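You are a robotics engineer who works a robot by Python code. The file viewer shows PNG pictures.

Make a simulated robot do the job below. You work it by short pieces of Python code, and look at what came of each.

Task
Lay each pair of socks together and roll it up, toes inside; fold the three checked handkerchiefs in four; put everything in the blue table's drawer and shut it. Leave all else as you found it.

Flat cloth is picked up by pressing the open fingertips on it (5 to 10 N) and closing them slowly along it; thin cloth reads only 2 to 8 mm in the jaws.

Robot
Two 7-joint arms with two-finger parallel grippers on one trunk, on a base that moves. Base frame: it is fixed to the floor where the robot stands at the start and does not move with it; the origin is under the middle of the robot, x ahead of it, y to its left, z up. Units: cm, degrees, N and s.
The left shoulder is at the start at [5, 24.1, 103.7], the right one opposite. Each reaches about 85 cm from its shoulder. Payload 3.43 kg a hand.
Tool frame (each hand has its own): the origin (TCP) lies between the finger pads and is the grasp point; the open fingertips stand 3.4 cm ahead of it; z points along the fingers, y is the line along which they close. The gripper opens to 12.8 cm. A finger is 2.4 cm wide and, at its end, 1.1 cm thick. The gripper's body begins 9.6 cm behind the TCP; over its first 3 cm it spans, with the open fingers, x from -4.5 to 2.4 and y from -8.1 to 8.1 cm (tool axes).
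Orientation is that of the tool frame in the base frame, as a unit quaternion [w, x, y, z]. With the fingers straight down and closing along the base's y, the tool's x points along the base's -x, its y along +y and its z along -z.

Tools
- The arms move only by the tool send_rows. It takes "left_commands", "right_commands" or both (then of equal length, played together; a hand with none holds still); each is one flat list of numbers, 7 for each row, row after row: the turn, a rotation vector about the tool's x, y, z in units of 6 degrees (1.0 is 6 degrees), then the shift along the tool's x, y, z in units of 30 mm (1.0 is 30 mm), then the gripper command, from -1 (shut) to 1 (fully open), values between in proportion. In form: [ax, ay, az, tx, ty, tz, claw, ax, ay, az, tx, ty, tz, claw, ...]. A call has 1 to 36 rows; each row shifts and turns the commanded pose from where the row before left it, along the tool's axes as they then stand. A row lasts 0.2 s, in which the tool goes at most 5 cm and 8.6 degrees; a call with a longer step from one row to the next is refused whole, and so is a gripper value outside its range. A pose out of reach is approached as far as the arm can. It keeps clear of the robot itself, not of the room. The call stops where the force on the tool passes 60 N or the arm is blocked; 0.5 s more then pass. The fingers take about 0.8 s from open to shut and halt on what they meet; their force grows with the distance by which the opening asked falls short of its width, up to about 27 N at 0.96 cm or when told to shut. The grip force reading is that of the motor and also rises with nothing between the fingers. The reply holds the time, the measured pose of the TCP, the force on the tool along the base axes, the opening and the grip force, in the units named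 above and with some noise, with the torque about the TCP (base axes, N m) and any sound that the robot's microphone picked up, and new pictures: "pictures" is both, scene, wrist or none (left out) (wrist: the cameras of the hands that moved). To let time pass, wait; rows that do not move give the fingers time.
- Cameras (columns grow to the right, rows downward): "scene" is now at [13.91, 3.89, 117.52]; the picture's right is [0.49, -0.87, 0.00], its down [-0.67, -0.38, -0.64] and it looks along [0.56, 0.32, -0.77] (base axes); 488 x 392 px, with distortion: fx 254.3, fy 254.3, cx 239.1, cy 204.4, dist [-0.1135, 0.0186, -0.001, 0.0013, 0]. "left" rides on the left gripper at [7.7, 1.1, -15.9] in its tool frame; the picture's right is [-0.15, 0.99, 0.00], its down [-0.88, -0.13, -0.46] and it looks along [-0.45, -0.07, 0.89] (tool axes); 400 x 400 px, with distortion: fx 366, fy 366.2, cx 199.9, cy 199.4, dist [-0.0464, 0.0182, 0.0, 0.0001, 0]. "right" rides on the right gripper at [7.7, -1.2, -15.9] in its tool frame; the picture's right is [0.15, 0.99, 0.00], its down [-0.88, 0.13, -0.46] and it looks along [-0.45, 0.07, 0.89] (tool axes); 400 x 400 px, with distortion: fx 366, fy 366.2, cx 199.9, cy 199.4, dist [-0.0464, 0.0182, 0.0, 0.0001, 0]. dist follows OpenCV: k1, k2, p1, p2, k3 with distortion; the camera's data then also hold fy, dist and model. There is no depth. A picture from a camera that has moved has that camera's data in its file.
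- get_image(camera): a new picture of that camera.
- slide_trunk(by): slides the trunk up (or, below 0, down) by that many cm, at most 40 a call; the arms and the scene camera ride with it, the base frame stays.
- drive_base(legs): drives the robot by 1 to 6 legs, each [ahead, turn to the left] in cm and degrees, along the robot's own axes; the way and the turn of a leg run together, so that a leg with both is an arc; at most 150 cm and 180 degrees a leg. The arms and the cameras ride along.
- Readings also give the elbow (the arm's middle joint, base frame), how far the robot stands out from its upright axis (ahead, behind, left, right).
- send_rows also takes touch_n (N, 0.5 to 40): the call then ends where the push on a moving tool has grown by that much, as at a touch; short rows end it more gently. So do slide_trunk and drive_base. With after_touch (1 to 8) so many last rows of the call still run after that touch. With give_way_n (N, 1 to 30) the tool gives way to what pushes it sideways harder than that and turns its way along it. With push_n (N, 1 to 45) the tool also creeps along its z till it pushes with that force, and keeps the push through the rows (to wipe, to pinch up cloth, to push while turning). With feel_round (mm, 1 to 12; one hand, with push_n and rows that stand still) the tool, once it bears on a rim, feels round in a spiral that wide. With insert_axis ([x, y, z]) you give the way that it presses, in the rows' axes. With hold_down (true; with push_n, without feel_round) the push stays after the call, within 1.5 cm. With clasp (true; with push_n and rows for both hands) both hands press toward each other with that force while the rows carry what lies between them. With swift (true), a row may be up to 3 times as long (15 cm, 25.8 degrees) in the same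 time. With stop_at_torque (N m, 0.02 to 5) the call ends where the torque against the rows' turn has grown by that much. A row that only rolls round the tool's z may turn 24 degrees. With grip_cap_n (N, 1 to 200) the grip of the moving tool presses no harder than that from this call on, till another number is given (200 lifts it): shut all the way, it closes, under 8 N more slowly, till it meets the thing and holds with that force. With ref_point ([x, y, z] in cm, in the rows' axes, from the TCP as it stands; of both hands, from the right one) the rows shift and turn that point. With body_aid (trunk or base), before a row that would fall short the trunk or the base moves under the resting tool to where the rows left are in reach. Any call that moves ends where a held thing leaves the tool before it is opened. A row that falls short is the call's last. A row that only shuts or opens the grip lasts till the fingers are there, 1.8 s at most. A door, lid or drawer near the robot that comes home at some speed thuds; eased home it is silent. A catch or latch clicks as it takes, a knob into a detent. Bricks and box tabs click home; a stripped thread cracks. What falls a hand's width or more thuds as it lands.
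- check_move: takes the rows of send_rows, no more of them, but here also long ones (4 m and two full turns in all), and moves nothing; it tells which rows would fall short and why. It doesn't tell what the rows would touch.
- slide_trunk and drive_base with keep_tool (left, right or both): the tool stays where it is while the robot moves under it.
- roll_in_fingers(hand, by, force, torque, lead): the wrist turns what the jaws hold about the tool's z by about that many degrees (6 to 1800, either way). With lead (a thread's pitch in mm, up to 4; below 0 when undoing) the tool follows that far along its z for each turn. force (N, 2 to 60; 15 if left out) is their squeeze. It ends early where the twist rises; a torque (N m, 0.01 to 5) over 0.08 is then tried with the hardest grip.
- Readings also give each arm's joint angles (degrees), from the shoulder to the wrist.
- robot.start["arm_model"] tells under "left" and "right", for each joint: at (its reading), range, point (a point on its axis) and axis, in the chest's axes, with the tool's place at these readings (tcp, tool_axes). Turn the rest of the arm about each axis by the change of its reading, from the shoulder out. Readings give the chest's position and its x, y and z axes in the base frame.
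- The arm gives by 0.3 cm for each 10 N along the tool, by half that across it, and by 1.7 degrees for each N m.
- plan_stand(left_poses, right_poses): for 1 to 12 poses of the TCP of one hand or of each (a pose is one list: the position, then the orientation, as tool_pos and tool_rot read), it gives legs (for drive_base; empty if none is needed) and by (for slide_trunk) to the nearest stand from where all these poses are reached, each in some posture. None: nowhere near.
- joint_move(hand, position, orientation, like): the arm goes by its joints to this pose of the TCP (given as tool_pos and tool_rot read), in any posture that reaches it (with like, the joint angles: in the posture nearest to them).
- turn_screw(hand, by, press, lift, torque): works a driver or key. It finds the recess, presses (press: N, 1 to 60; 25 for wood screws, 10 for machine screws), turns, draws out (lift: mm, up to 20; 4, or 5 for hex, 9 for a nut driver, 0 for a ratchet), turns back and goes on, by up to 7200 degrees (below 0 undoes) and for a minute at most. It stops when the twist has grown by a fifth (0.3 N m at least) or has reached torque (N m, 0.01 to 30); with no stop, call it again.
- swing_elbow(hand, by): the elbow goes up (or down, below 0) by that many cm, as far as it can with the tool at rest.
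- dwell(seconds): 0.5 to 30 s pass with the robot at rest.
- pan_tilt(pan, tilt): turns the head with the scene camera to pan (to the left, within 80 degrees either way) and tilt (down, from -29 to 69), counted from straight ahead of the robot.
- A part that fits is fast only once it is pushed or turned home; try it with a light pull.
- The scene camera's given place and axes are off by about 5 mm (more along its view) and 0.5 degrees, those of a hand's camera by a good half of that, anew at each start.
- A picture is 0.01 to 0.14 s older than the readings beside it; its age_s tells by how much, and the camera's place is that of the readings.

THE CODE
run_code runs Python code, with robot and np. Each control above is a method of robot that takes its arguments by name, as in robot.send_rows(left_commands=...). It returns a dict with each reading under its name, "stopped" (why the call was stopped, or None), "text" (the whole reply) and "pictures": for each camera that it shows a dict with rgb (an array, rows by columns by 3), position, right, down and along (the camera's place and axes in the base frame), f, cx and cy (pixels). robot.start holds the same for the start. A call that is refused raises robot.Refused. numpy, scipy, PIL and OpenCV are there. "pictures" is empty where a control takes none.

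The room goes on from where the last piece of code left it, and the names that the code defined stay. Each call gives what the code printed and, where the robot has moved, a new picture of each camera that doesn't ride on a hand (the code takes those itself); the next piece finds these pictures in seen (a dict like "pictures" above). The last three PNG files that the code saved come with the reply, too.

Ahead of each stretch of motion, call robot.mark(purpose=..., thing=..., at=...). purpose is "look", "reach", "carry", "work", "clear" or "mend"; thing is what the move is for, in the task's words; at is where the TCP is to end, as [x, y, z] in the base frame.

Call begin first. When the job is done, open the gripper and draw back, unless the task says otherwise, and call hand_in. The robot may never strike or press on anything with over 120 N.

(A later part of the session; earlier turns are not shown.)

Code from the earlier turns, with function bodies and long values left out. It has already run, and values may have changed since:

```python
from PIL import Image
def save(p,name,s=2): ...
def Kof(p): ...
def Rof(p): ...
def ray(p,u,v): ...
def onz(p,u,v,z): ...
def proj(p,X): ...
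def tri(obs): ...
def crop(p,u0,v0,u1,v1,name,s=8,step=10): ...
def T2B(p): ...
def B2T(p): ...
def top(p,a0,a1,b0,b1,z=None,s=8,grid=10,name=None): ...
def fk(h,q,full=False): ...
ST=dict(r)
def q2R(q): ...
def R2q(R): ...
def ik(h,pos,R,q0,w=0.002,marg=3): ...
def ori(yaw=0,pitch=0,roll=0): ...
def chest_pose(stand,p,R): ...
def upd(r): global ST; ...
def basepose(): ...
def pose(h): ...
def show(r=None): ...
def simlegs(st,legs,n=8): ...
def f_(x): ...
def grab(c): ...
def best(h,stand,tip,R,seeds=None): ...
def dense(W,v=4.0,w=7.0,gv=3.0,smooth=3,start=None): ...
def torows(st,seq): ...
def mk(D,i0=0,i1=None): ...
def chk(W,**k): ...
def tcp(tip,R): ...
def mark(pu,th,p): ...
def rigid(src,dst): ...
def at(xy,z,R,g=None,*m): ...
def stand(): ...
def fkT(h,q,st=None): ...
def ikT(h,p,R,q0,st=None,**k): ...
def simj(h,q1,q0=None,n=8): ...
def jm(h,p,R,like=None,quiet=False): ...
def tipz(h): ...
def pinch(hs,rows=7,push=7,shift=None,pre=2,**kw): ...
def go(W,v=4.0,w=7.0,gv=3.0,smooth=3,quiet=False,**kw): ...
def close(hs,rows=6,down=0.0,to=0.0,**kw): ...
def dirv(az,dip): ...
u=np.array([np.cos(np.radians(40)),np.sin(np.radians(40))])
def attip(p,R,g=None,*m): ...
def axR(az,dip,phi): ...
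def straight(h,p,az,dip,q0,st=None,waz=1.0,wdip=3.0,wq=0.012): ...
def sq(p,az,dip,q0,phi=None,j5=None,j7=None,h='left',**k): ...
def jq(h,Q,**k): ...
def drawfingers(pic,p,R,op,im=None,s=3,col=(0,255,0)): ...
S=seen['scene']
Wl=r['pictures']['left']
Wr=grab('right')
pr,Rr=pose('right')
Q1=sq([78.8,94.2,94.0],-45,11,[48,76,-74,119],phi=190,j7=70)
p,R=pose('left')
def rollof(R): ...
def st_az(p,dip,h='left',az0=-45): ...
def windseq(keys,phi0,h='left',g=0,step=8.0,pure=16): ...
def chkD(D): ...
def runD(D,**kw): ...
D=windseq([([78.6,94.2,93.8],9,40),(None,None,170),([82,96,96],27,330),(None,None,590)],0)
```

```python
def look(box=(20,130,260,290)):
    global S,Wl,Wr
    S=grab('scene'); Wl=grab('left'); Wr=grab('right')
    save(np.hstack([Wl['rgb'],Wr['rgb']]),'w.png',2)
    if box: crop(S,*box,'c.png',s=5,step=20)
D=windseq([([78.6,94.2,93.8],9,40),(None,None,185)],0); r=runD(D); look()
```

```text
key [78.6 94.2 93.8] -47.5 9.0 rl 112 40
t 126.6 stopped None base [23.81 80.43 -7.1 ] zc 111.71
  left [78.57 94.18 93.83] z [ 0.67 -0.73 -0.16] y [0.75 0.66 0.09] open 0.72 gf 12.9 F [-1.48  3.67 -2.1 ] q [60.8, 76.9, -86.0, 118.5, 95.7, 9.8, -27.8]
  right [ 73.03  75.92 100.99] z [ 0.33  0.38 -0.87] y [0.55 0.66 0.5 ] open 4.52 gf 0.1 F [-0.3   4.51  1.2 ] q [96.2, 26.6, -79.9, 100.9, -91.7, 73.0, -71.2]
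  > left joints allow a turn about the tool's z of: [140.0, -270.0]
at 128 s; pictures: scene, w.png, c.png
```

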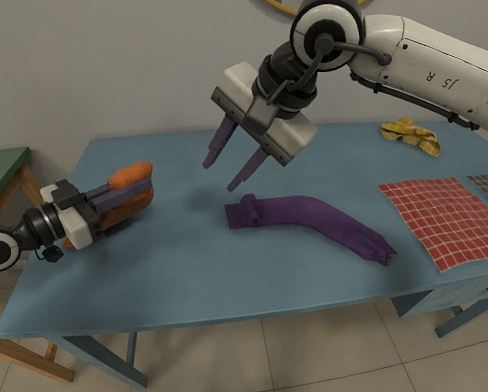

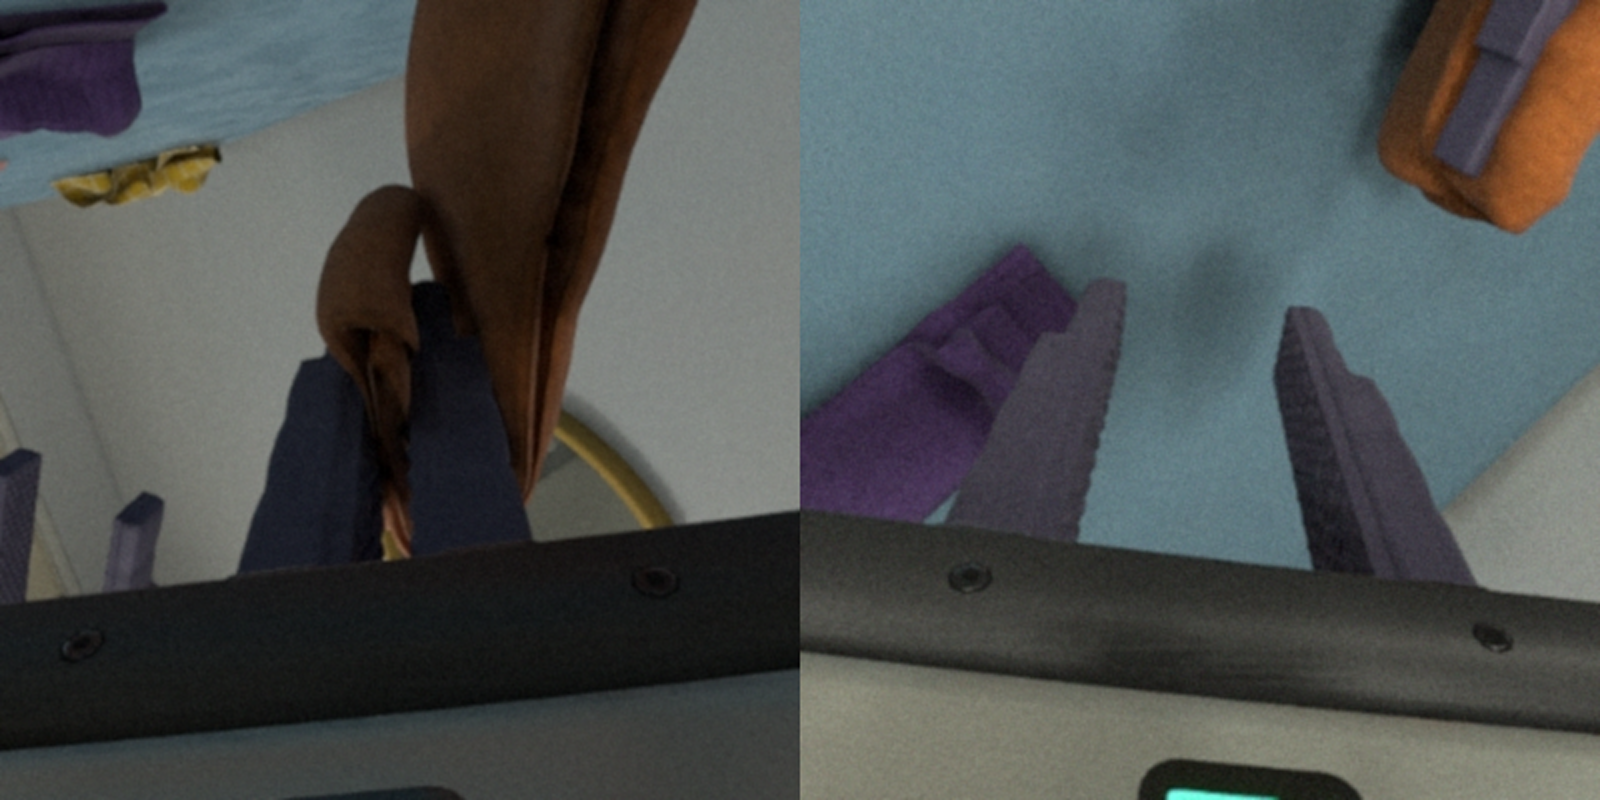

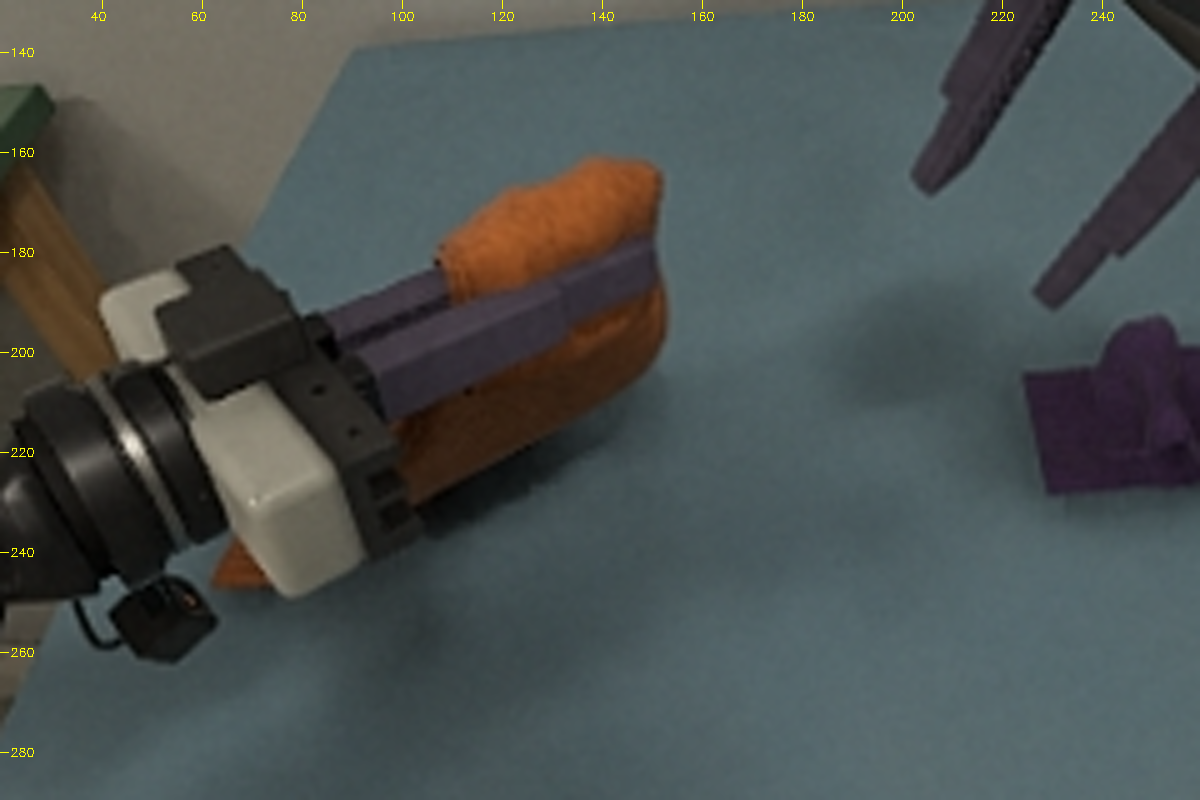

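```python
mark('work','orange socks',[83,96,97])
upd(robot.slide_trunk(by=7))
D=windseq([([83,96,97],28,320),(None,None,590)],185); t=chkD(D)
if 'short' not in t:
    D=windseq([([83,96,97],28,320)],185); r=runD(D); look((20,110,260,290))
```

```text
key [83. 96. 97.] -46.9 28.0 rl 90 320
35 35 every row is in reach
  key [83. 96. 97.] -46.9 28.0 rl 90 320
t 135.1 stopped None base [23.82 80.42 -7.1 ] zc 118.75
  left [82.99 96.01 97.18] z [ 0.6  -0.65 -0.46] y [-0.36 -0.74  0.57] open 0.72 gf 13.4 F [-1.03  1.79 -1.4 ] q [116.5, 61.9, -144.6, 108.6, 94.2, 5.2, -141.7]
  right [ 73.06  75.92 108.01] z [ 0.33  0.38 -0.86] y [0.56 0.66 0.5 ] open 4.52 gf 0.0 F [ 0.05  1.8  -1.5 ] q [96.0, 26.6, -79.7, 100.9, -91.8, 73.1, -71.2]
  > left joints allow a turn about the tool's z of: [280.0, -360.0]
at 137 s; pictures: scene, w.png, c.png
```

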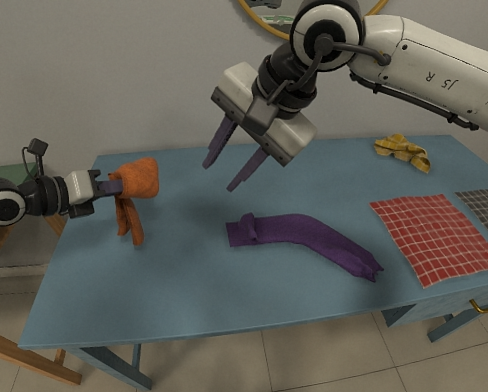

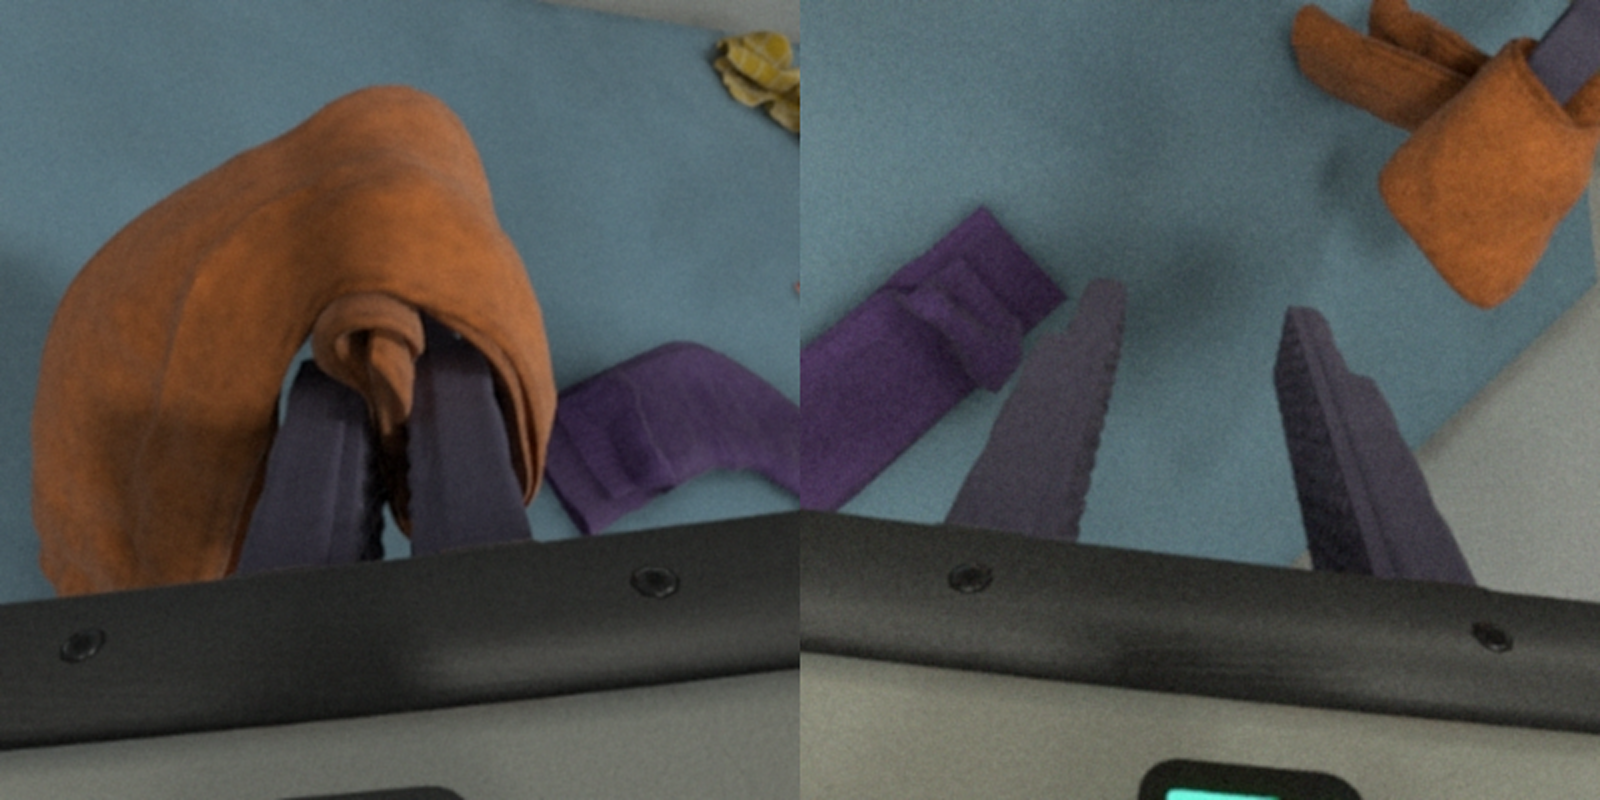

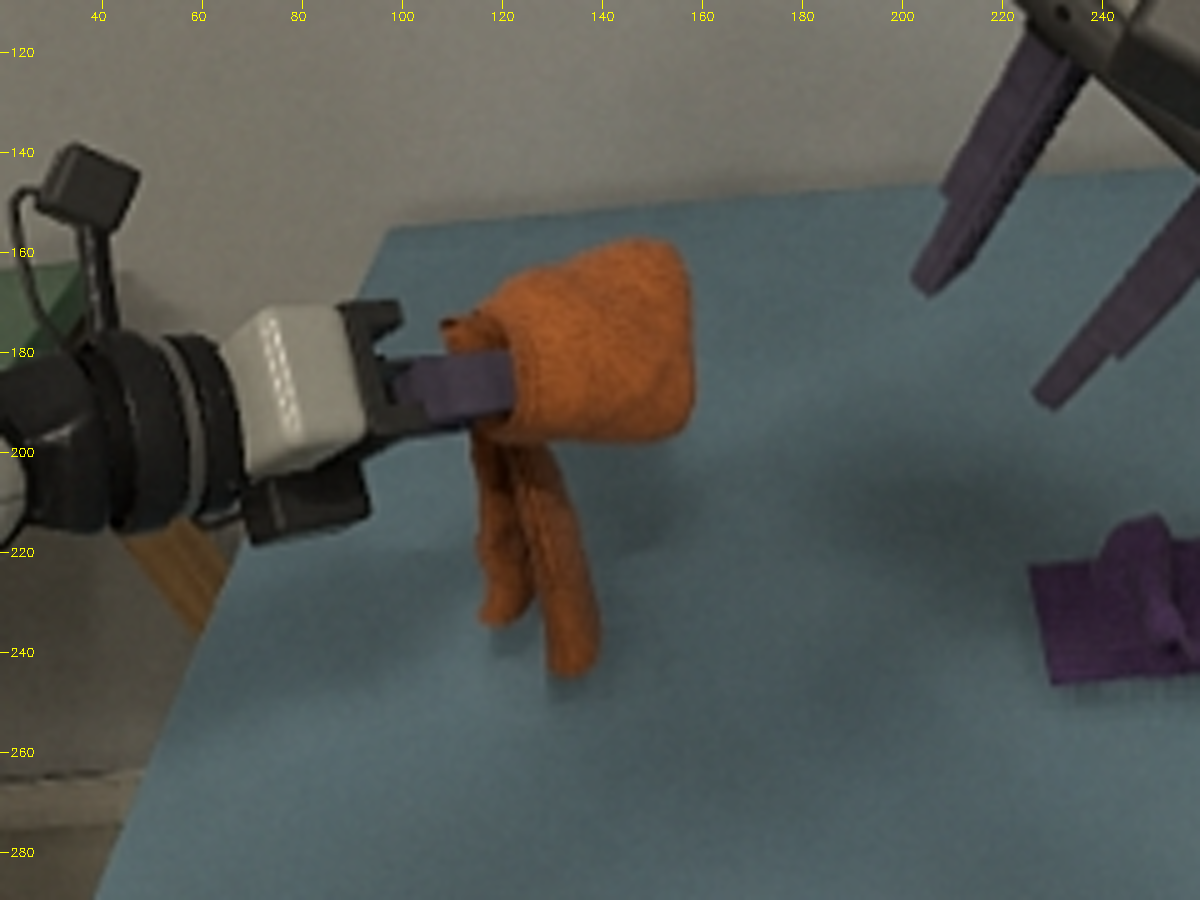

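```python
D=windseq([(None,None,420)],320,pure=12); r=runD(D); look((20,110,260,290))
```

```text
t 141.0 stopped None base [23.81 80.43 -7.1 ] zc 118.75
  left [82.98 95.98 97.08] z [ 0.61 -0.64 -0.47] y [-0.64 -0.04 -0.77] open 0.7 gf 12.8 F [-0.96  1.97 -1.  ] q [109.5, 65.4, -134.4, 108.9, 23.2, -1.1, -173.6]
  right [ 73.03  75.93 107.96] z [ 0.33  0.38 -0.87] y [0.55 0.66 0.5 ] open 4.52 gf 0.2 F [ 0.51  2.16 -0.7 ] q [96.2, 26.6, -80.0, 100.9, -91.7, 72.9, -71.2]
  > left joints allow a turn about the tool's z of: [180.0, -360.0]
at 143 s; pictures: scene, w.png, c.png
```

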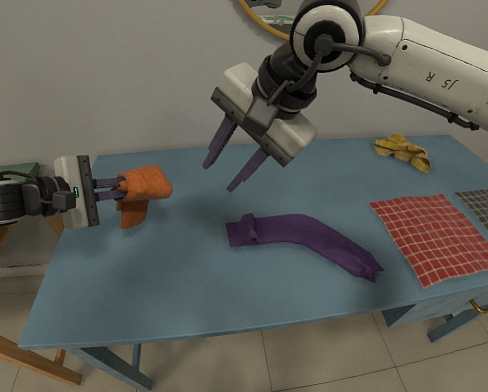

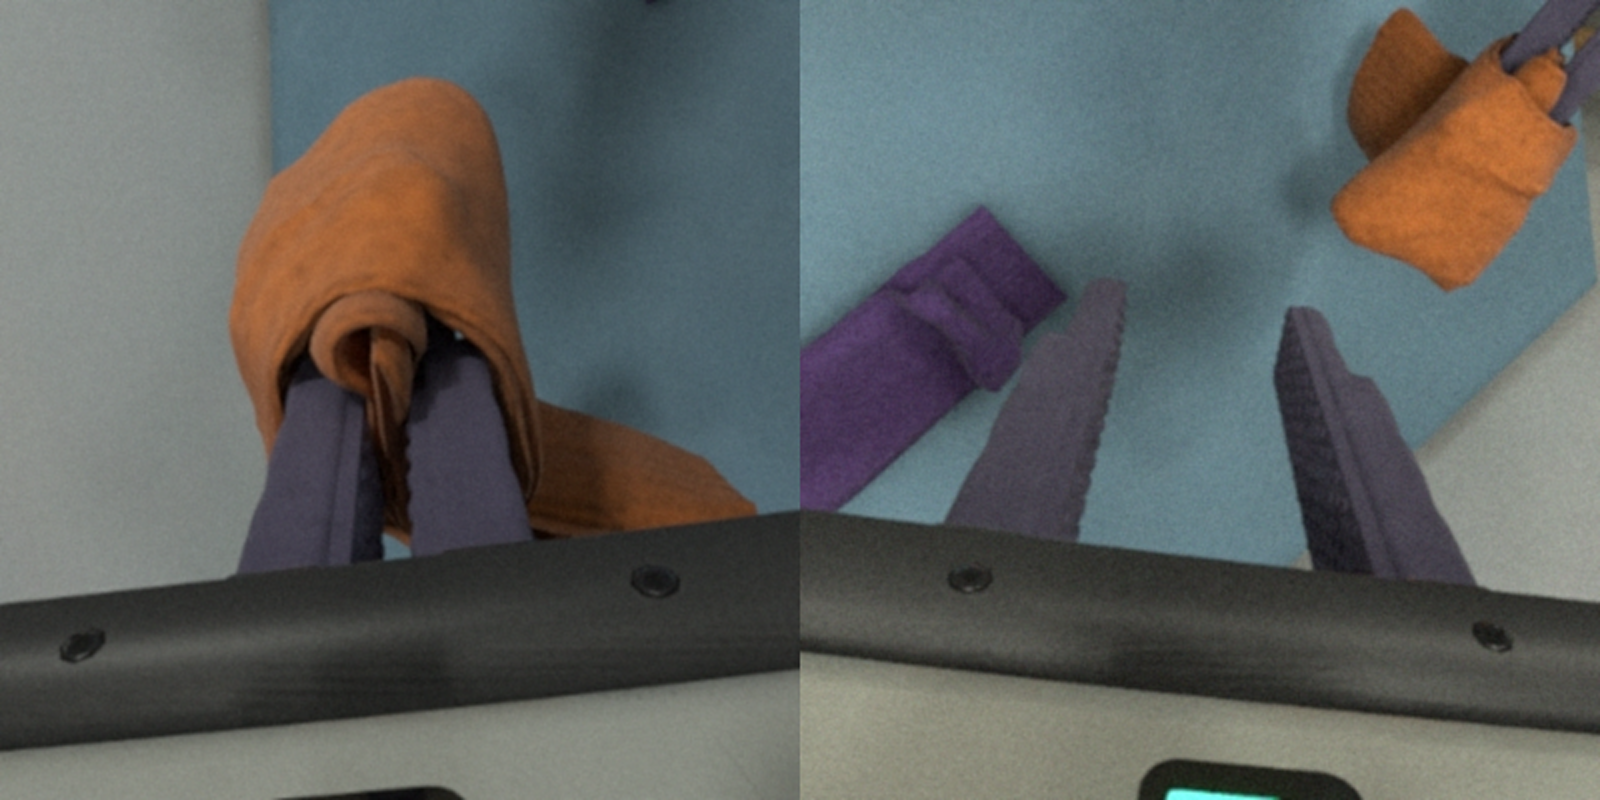

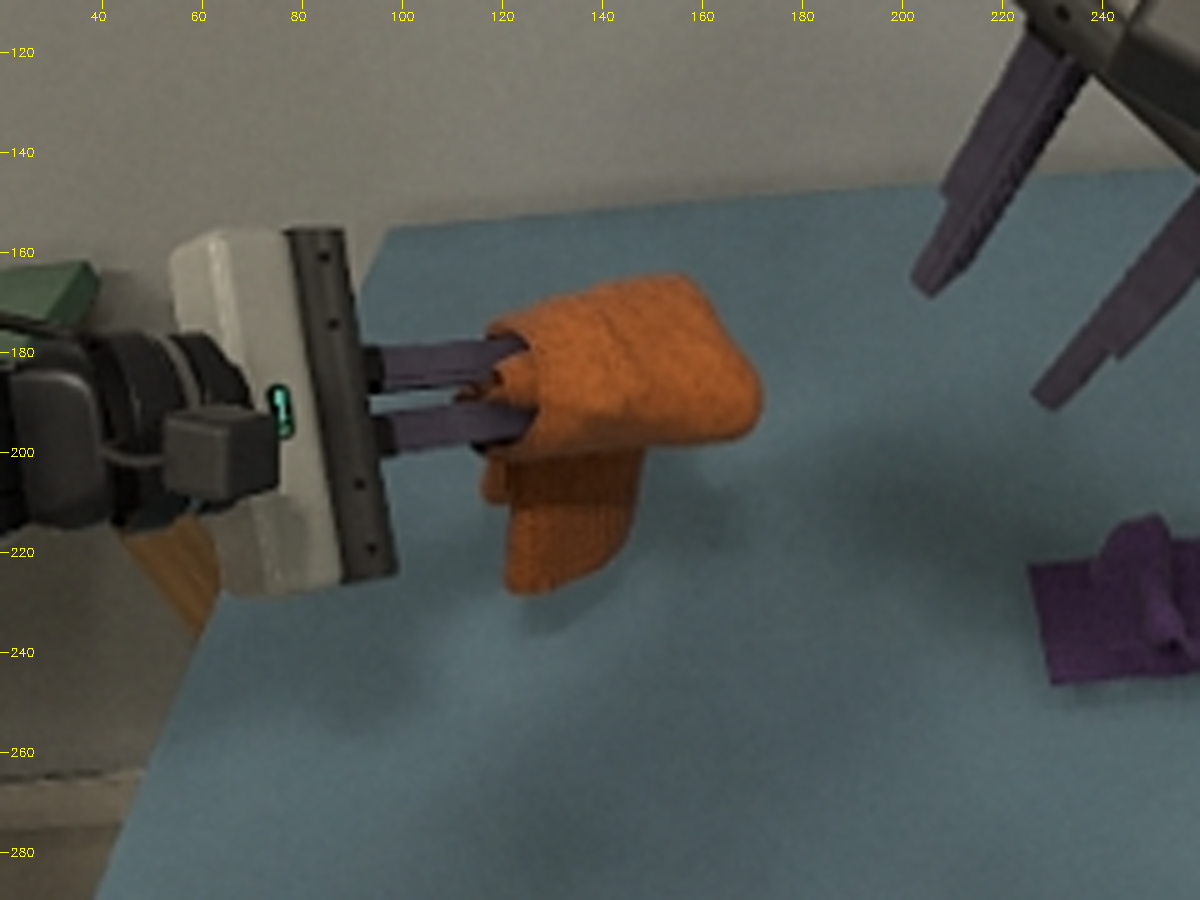

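```python
p,R=pose('left'); az,dip,ph=rollof(R); A=axR(az,dip,0); print(az,dip,ph)
X,e=tri([(S,122.5,228),(Wr,302,5)]); X=B2T(X); print('inner cuff corner',X,e,A.T@(X-p))
X,e=tri([(S,172,190),(Wr,266,105)]); X=B2T(X); print('outer tip',X,e,A.T@(X-p))
def onplane(pic,u_,v_,p0,n):
    o,d=ray(pic,u_,v_); o=B2T(o); d=B2T(d); return o+d*((p0-o)@n)/(d@n)
for nm,(a,b) in {'outer cuff':(117,209),'inner cuff':(122.5,228),'inner cuff2':(144,219)}.items():
    X=onplane(S,a,b,p-A[:,1]*1.5,A[:,1]); print(nm,X,A.T@(X-p))
for a,b in [(117,175),(127,187),(111,188),(95,190),(172,190),(155,165)]:
    X=onplane(S,a,b,p,A[:,1]); print((a,b),A.T@(X-p))
print(A)
```

```text
-46.613366129764565 28.09812210156069 60.22837042642591
inner cuff corner [ 81.17 101.75  86.2 ] [0.45, 0.45] [-12.15  -2.65   0.33]
outer tip [80.57 87.25 97.19] [0.74, 0.74] [2.31 7.74 4.09]
outer cuff [ 80.58 100.7   93.84] [-5.25 -1.5  -2.95]
inner cuff [ 80.05 101.26  88.  ] [-10.77  -1.5   -0.88]
inner cuff2 [83.99 97.09 86.27] [-9.59 -1.5   4.99]
(117, 175) [ 3.66  0.   -4.94]
(127, 187) [ 0.73 -0.   -2.23]
(111, 188) [ 0.9 -0.  -5.9]
(95, 190) [ 0.85  0.   -9.22]
(172, 190) [-1.49  0.   10.89]
(155, 165) [5.49 0.   4.05]
[[ 0.32 -0.73  0.61]
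 [-0.34 -0.69 -0.64]
 [ 0.88  0.   -0.47]]
at 143 s; pictures: none, as the robot has not moved
```

```python
D=windseq([([73.5,86,93],23,455),([77,89.5,86.5],23,475),([79.5,92,84.5],23,480)],420,step=6); t=chkD(D)
pe,Re,_=D['left'][1][-1]
def handpts(p,R,op=0):
    P=[(x,y,-9.6) for x in (-2.4,2.4) for y in (-7.4,7.4)]+[(-4.5,y,z) for y in (-3,3) for z in (-9.6,-16)]+[(7.7+dx,1.1+dy,-15.9+dz) for dx in (-2.2,2.2) for dy in (-2.4,2.4) for dz in (-3,1)]+[(x,y*(op/2+1.1),3.4) for x in (-1.2,1.2) for y in (-1,1)]
    return p+np.array(P)@R.T
print('lowest',handpts(pe,Re)[:,2].round(1))
if 'short' not in t and handpts(pe,Re)[:,2].min()>80.7:
    mark('work','orange socks',pe); r=runD(D); look((40,140,260,320))
```

```text
key [73.5 86.  93. ] -63.0 23.0 rl 109 455
  key [77.  89.5 86.5] -54.8 23.0 rl 117 475
  key [79.5 92.  84.5] -49.6 23.0 rl 119 480
16 16 every row is in reach
lowest [95.3 83.5 93.  81.2 92.7 95.2 87.9 90.4 90.4 88.8 86.6 85.  88.4 86.8 84.5 83.  84.6 82.8 83.5 81.7]
t 151.1 stopped None base [23.81 80.43 -7.1 ] zc 118.75
  left [79.54 91.97 84.57] z [ 0.6  -0.7  -0.39] y [ 0.16  0.58 -0.8 ] open 0.7 gf 13.6 F [-1.42  3.01 -2.7 ] q [40.1, 60.8, -74.1, 100.8, -65.7, -0.2, -173.6]
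  right [ 73.03  75.94 107.97] z [ 0.33  0.38 -0.87] y [0.55 0.66 0.5 ] open 4.52 gf 0.0 F [ 0.43  2.51 -0.7 ] q [96.2, 26.6, -80.0, 100.9, -91.7, 72.9, -71.2]
  > left joints allow a turn about the tool's z of: [90.0, -360.0]
at 153 s; pictures: scene, w.png, c.png
```

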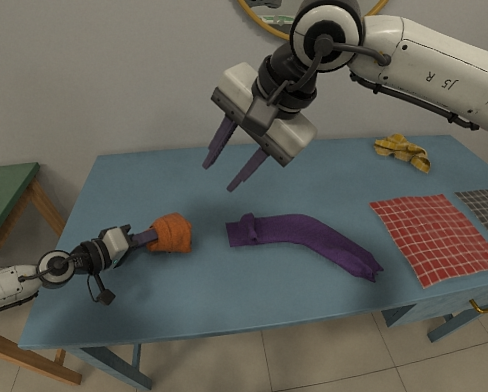

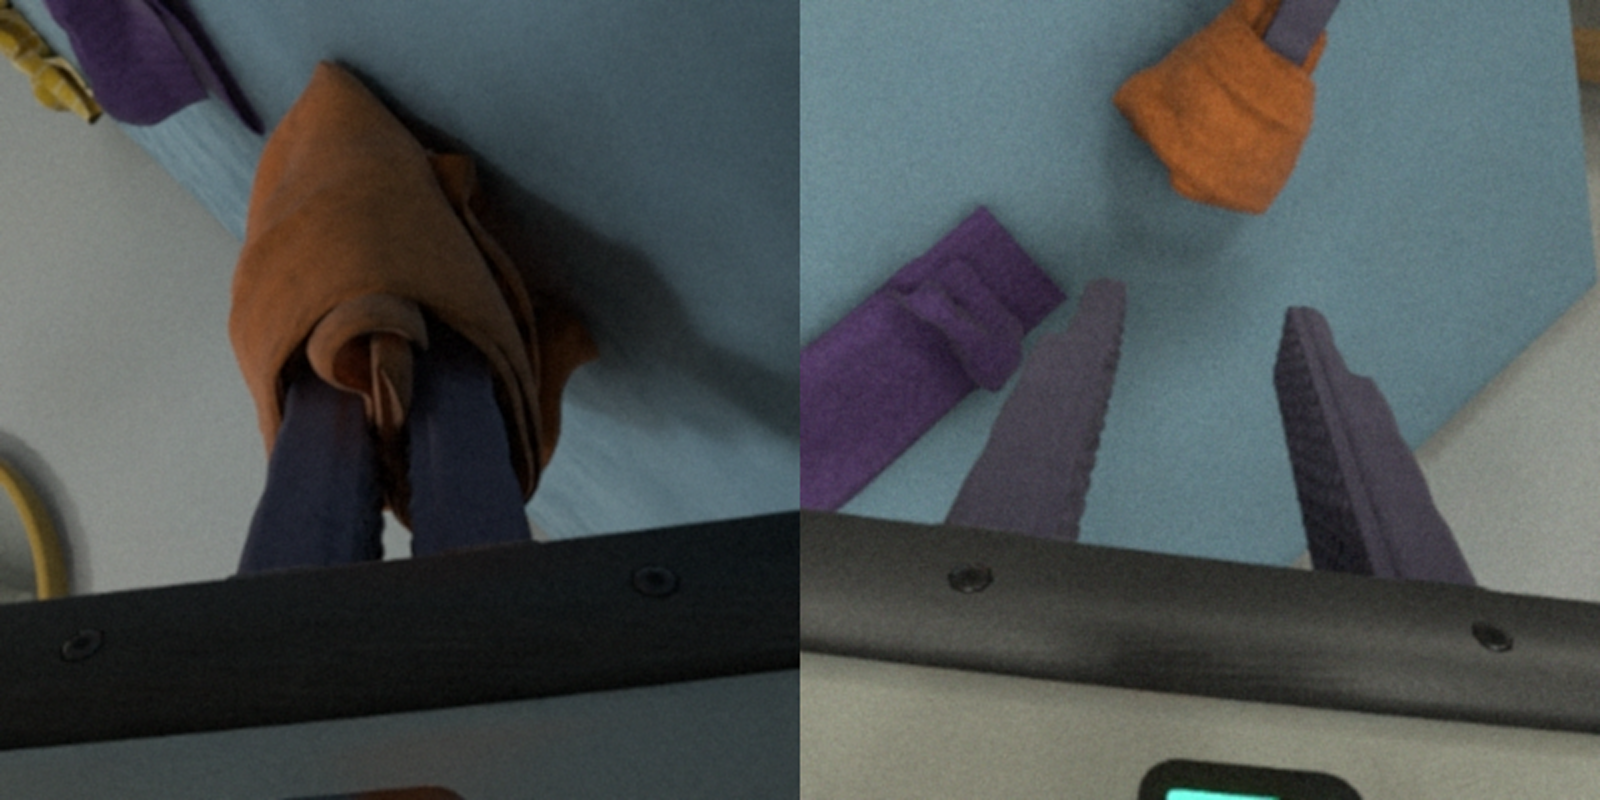

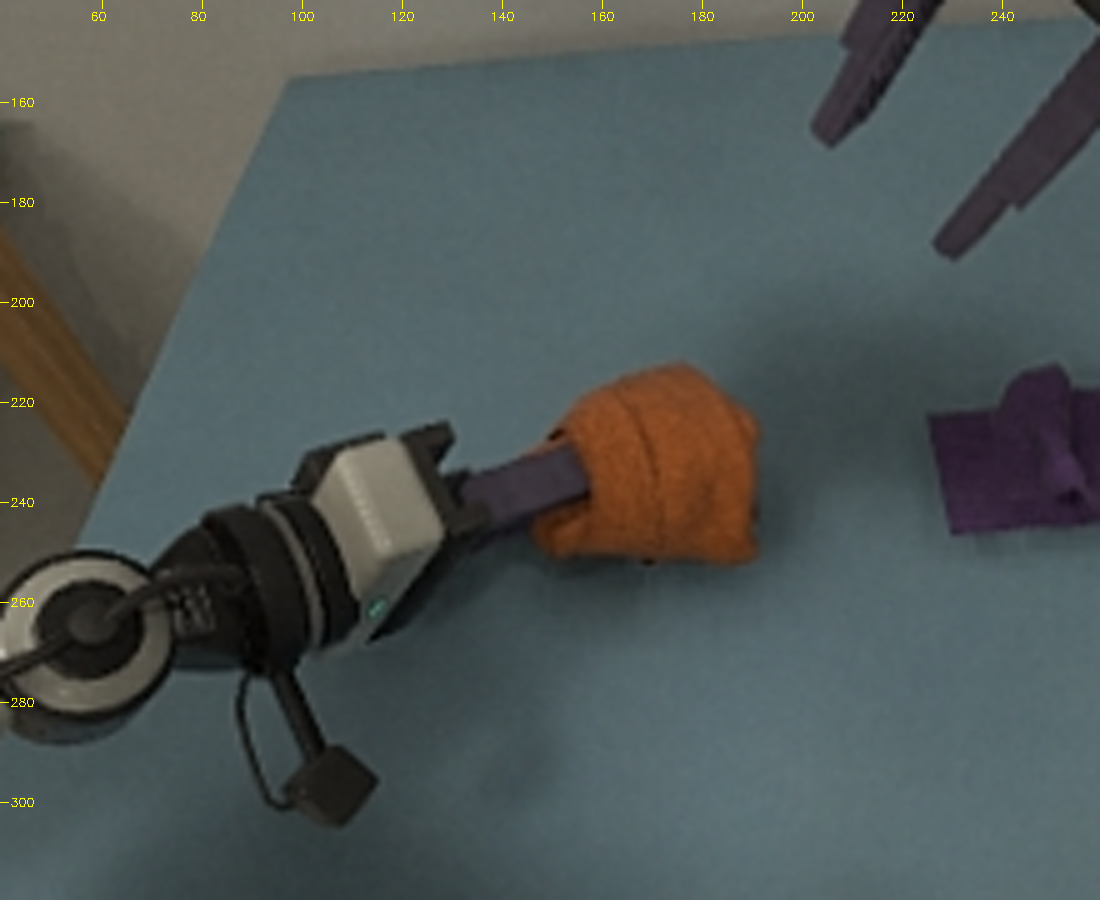

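```python
pl,Rl=pose('left')
zs=Rl[:,1]*(-np.sign(Rl[2,1])); xs=-Rl[:,2]; Rs=np.stack([xs,np.cross(zs,xs),zs],1); ps=pl-Rl[:,2]*6.9-zs*0.6
print(ps,Rs)
Ws={'right':[(ps-zs*11,Rs,3.4),(ps,Rs,3.4,6)]}
t=chk(Ws,v=3)
Image.fromarray(drawfingers(S,ps,Rs,3.4,s=5)[900:1500,400:1200]).save('s.png')
```

```text
[75.33 96.48 87.72] [[-0.6   0.79  0.16]
 [ 0.7   0.41  0.58]
 [ 0.39  0.46 -0.8 ]]
15 rows: every row is in reach
at 158 s; pictures: scene, s.png
```

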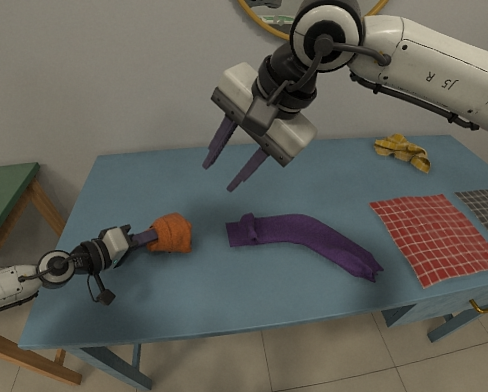

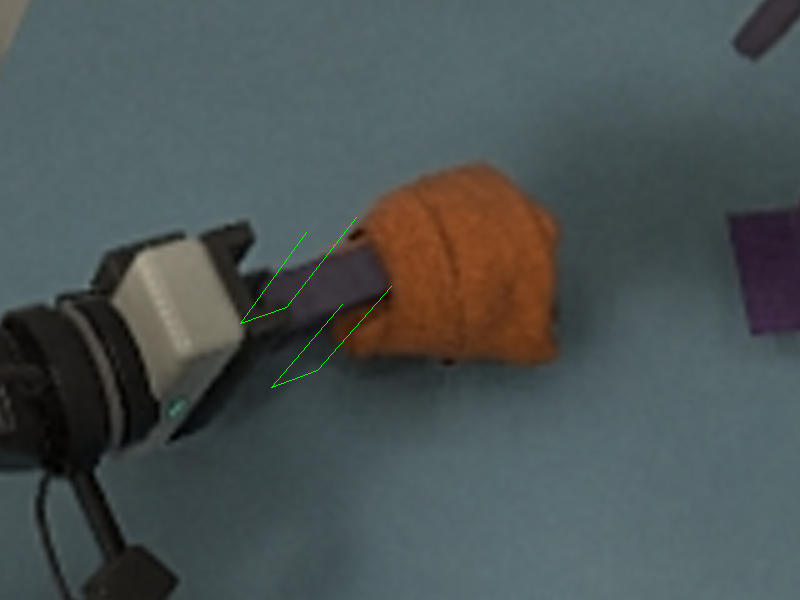

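```python
mark('reach','roll of orange socks',ps)
go({'right':[(ps-zs*11,Rs,3.6),(ps-zs*6.5,Rs,3.6,2)]},v=3,quiet=True)
r=go({'right':[(ps,Rs,3.6)]},v=1,smooth=1,touch_n=7); look((40,140,260,320))
```

```text
t 164.1 stopped None base [23.81 80.43 -7.1 ] zc 118.75
  left [79.53 91.99 84.55] z [ 0.6  -0.7  -0.39] y [ 0.16  0.58 -0.8 ] open 0.7 gf 13.7 F [-0.91  2.92 -2.6 ] q [40.2, 60.8, -74.3, 100.8, -65.7, -0.3, -173.6]
  right [75.22 96.49 87.75] z [ 0.16  0.58 -0.8 ] y [0.79 0.41 0.46] open 3.51 gf 0.2 F [-1.84 -0.04  0.2 ] q [72.2, -5.8, -87.6, 63.2, -98.1, 49.9, -66.0]
  > right joints allow a turn about the tool's z of: [240.0, -100.0]
at 165 s; pictures: scene, w.png, c.png
```

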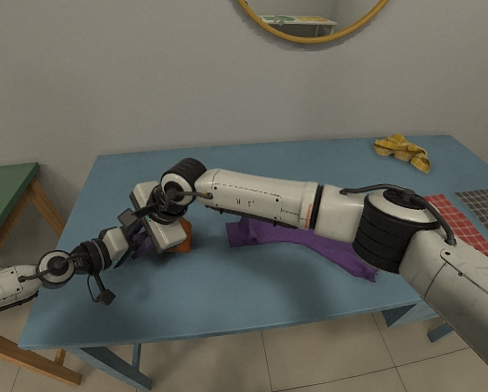

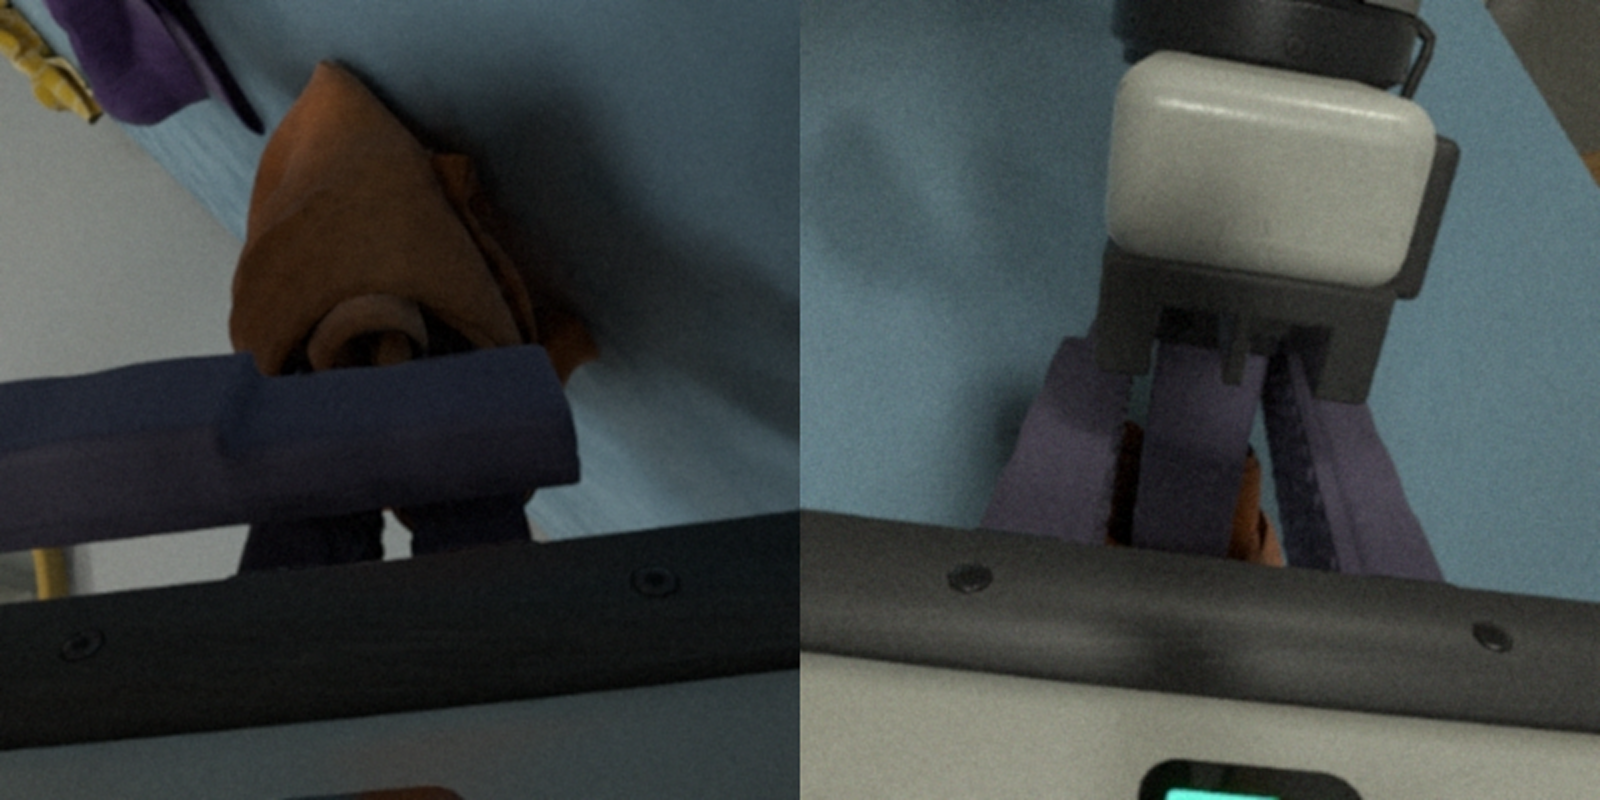

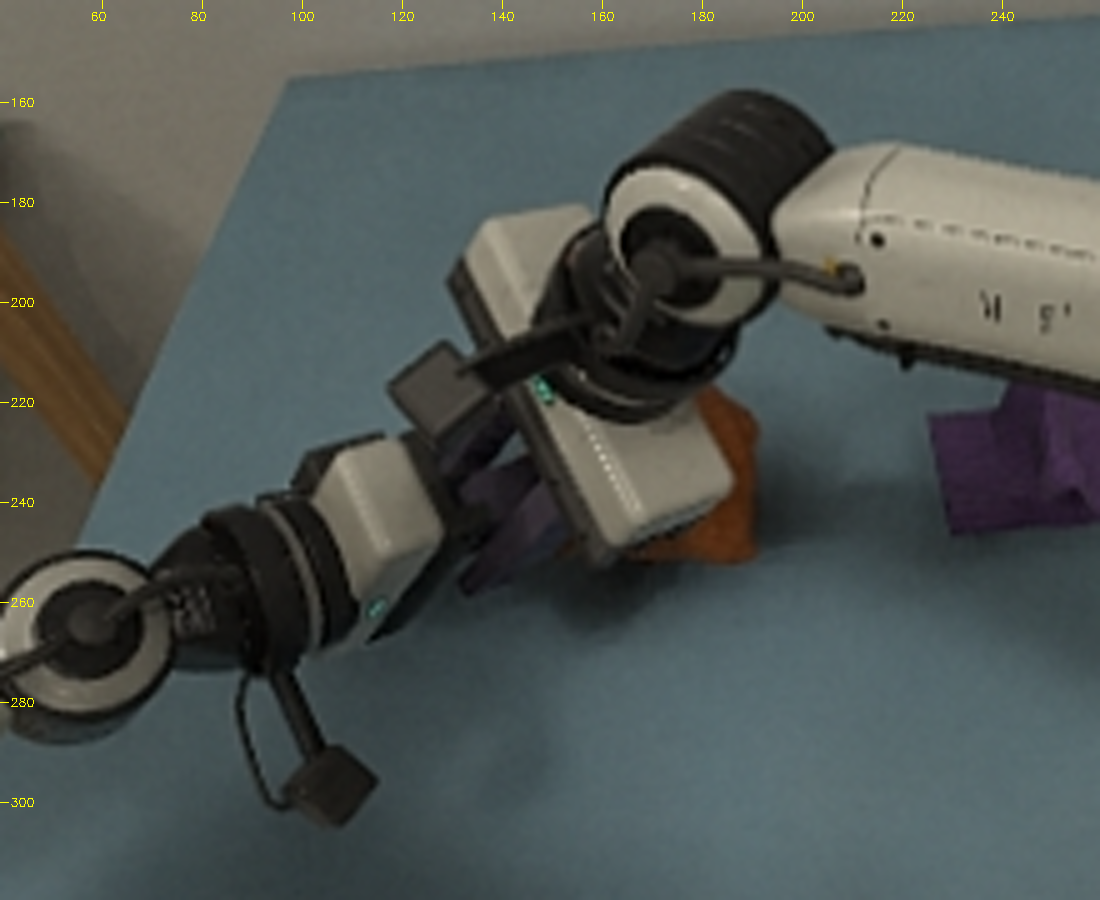

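```python
pl,Rl=pose('left'); pe=pl-Rl[:,2]*12.5
W={'left':[(pl-Rl[:,2]*0.1,Rl,1.5,3),(pl-Rl[:,2]*0.2,Rl,1.5,2),(pe,Rl,1.5)],'right':[(None,None,2.85),None,None]}
t=chk(W,v=1,smooth=1)
if 'short' not in t:
    mark('clear','roll of orange socks',pe)
    r=go(W,v=0.8,smooth=1); look((40,140,260,320))
```

```text
18 rows: every row is in reach
t 170.9 stopped None base [23.81 80.43 -7.1 ] zc 118.78
  left [ 71.97 100.81  89.42] z [ 0.59 -0.7  -0.39] y [ 0.16  0.58 -0.8 ] open 1.48 gf 0.0 F [ 0.02  1.17 -1.7 ] q [-22.1, 58.6, 0.8, 116.6, -78.9, 25.6, -172.9]
  right [75.25 96.47 87.76] z [ 0.16  0.58 -0.8 ] y [0.79 0.41 0.46] open 2.81 gf 0.0 F [-0.75  0.83 -0.7 ] q [72.1, -5.7, -87.6, 63.1, -98.1, 49.8, -66.0]
  > left joints allow a turn about the tool's z of: [0.0, -360.0]
  > right joints allow a turn about the tool's z of: [240.0, -100.0]
at 171 s; pictures: scene, w.png, c.png
```

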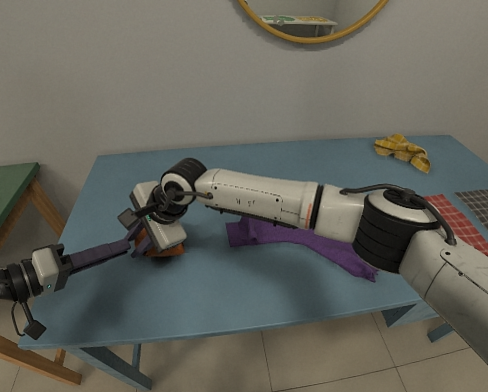

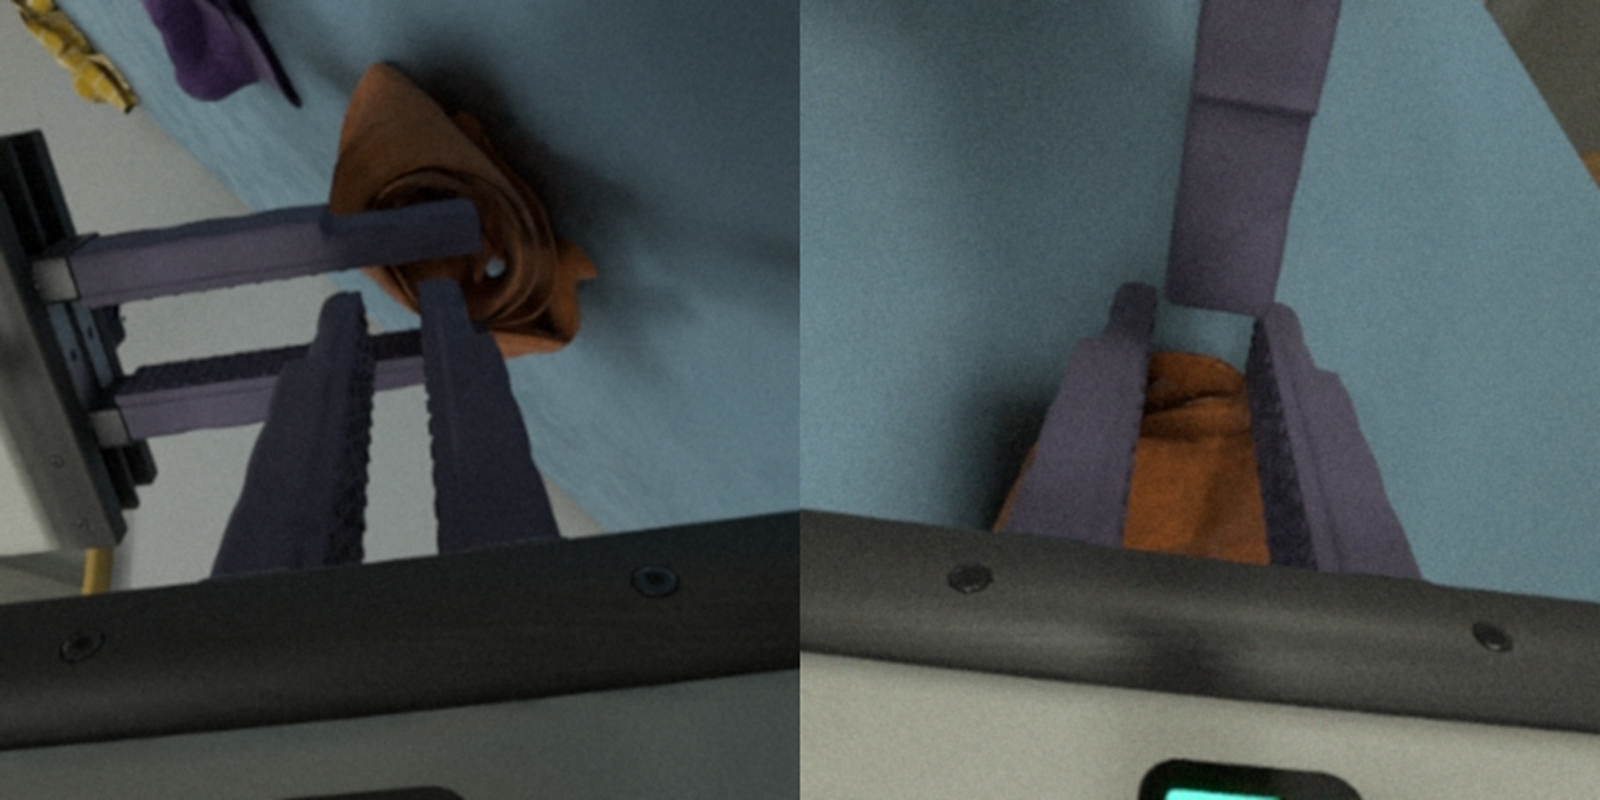

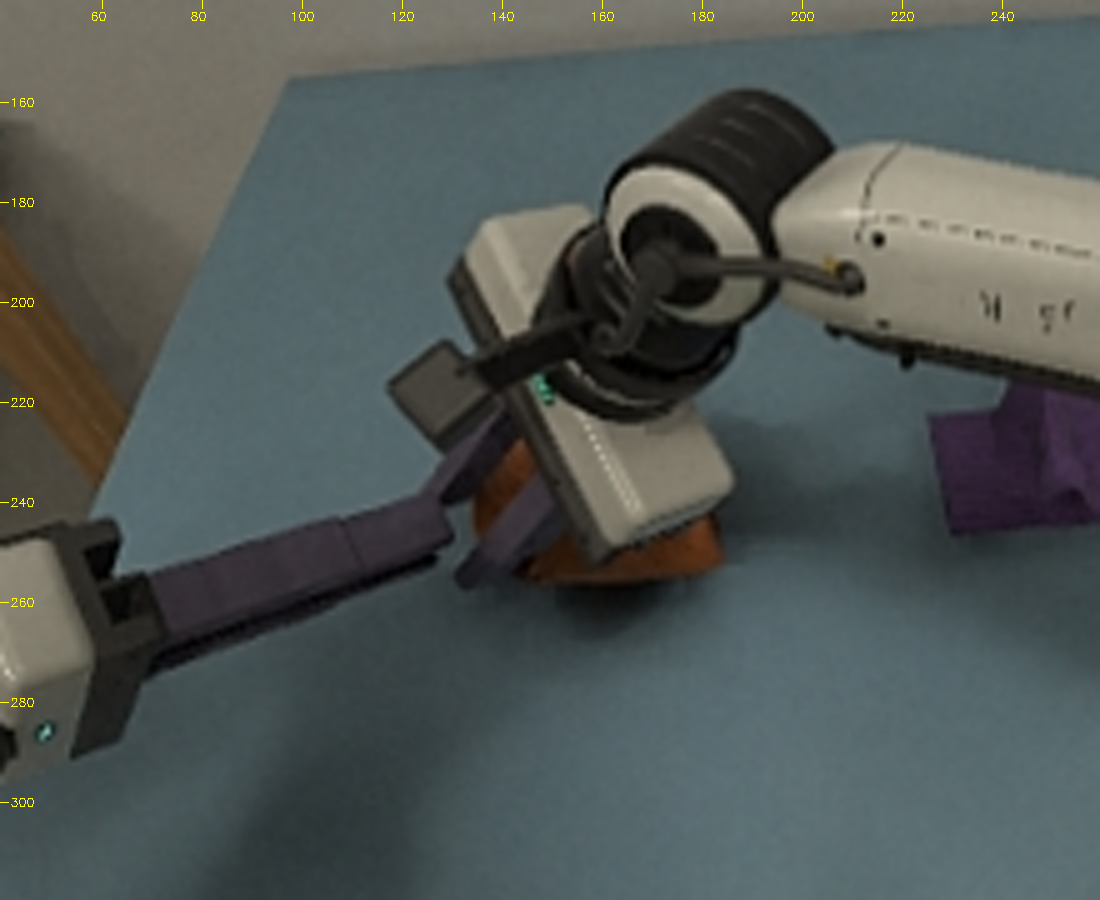

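```python
pr,Rr=pose('right'); t0=np.array([63.2,42.5]); g=t0+u*5.3; RH=ori(-50,0)
mark('reach','toes of the purple socks',at(g,80.5,RH)[0])
W={'right':[(pr-Rr[:,2]*7,Rr,3.5),([72,75,95],ori(-48,-5,12),4.6),at(g+[0,2],87,RH,4.6),at(g,83,RH,4.6)]}
t=chk(W)
if 'short' not in t:
    r=go(W); look((90,170,400,310))
    top(Wr,55,80,33,58,z=80.6,s=24,grid=5,name='t.png')
```

```text
17 rows: every row is in reach
t 174.6 stopped None base [23.81 80.43 -7.1 ] zc 118.78
  left [ 72.01 100.8   89.41] z [ 0.6  -0.7  -0.39] y [ 0.16  0.58 -0.8 ] open 1.48 gf 0.0 F [ 0.4   1.88 -1.  ] q [-22.0, 58.5, 0.7, 116.5, -78.8, 25.5, -172.9]
  right [67.38 45.9  86.51] z [-0. -0. -1.] y [ 0.77  0.64 -0.  ] open 4.41 gf 0.1 F [-0.16  0.7   1.1 ] q [84.2, 53.5, -97.8, 97.0, -95.2, 78.3, -93.0]
  > right joints allow a turn about the tool's z of: [260.0, -80.0]
at 175 s; pictures: scene, w.png, c.png, t.png
```

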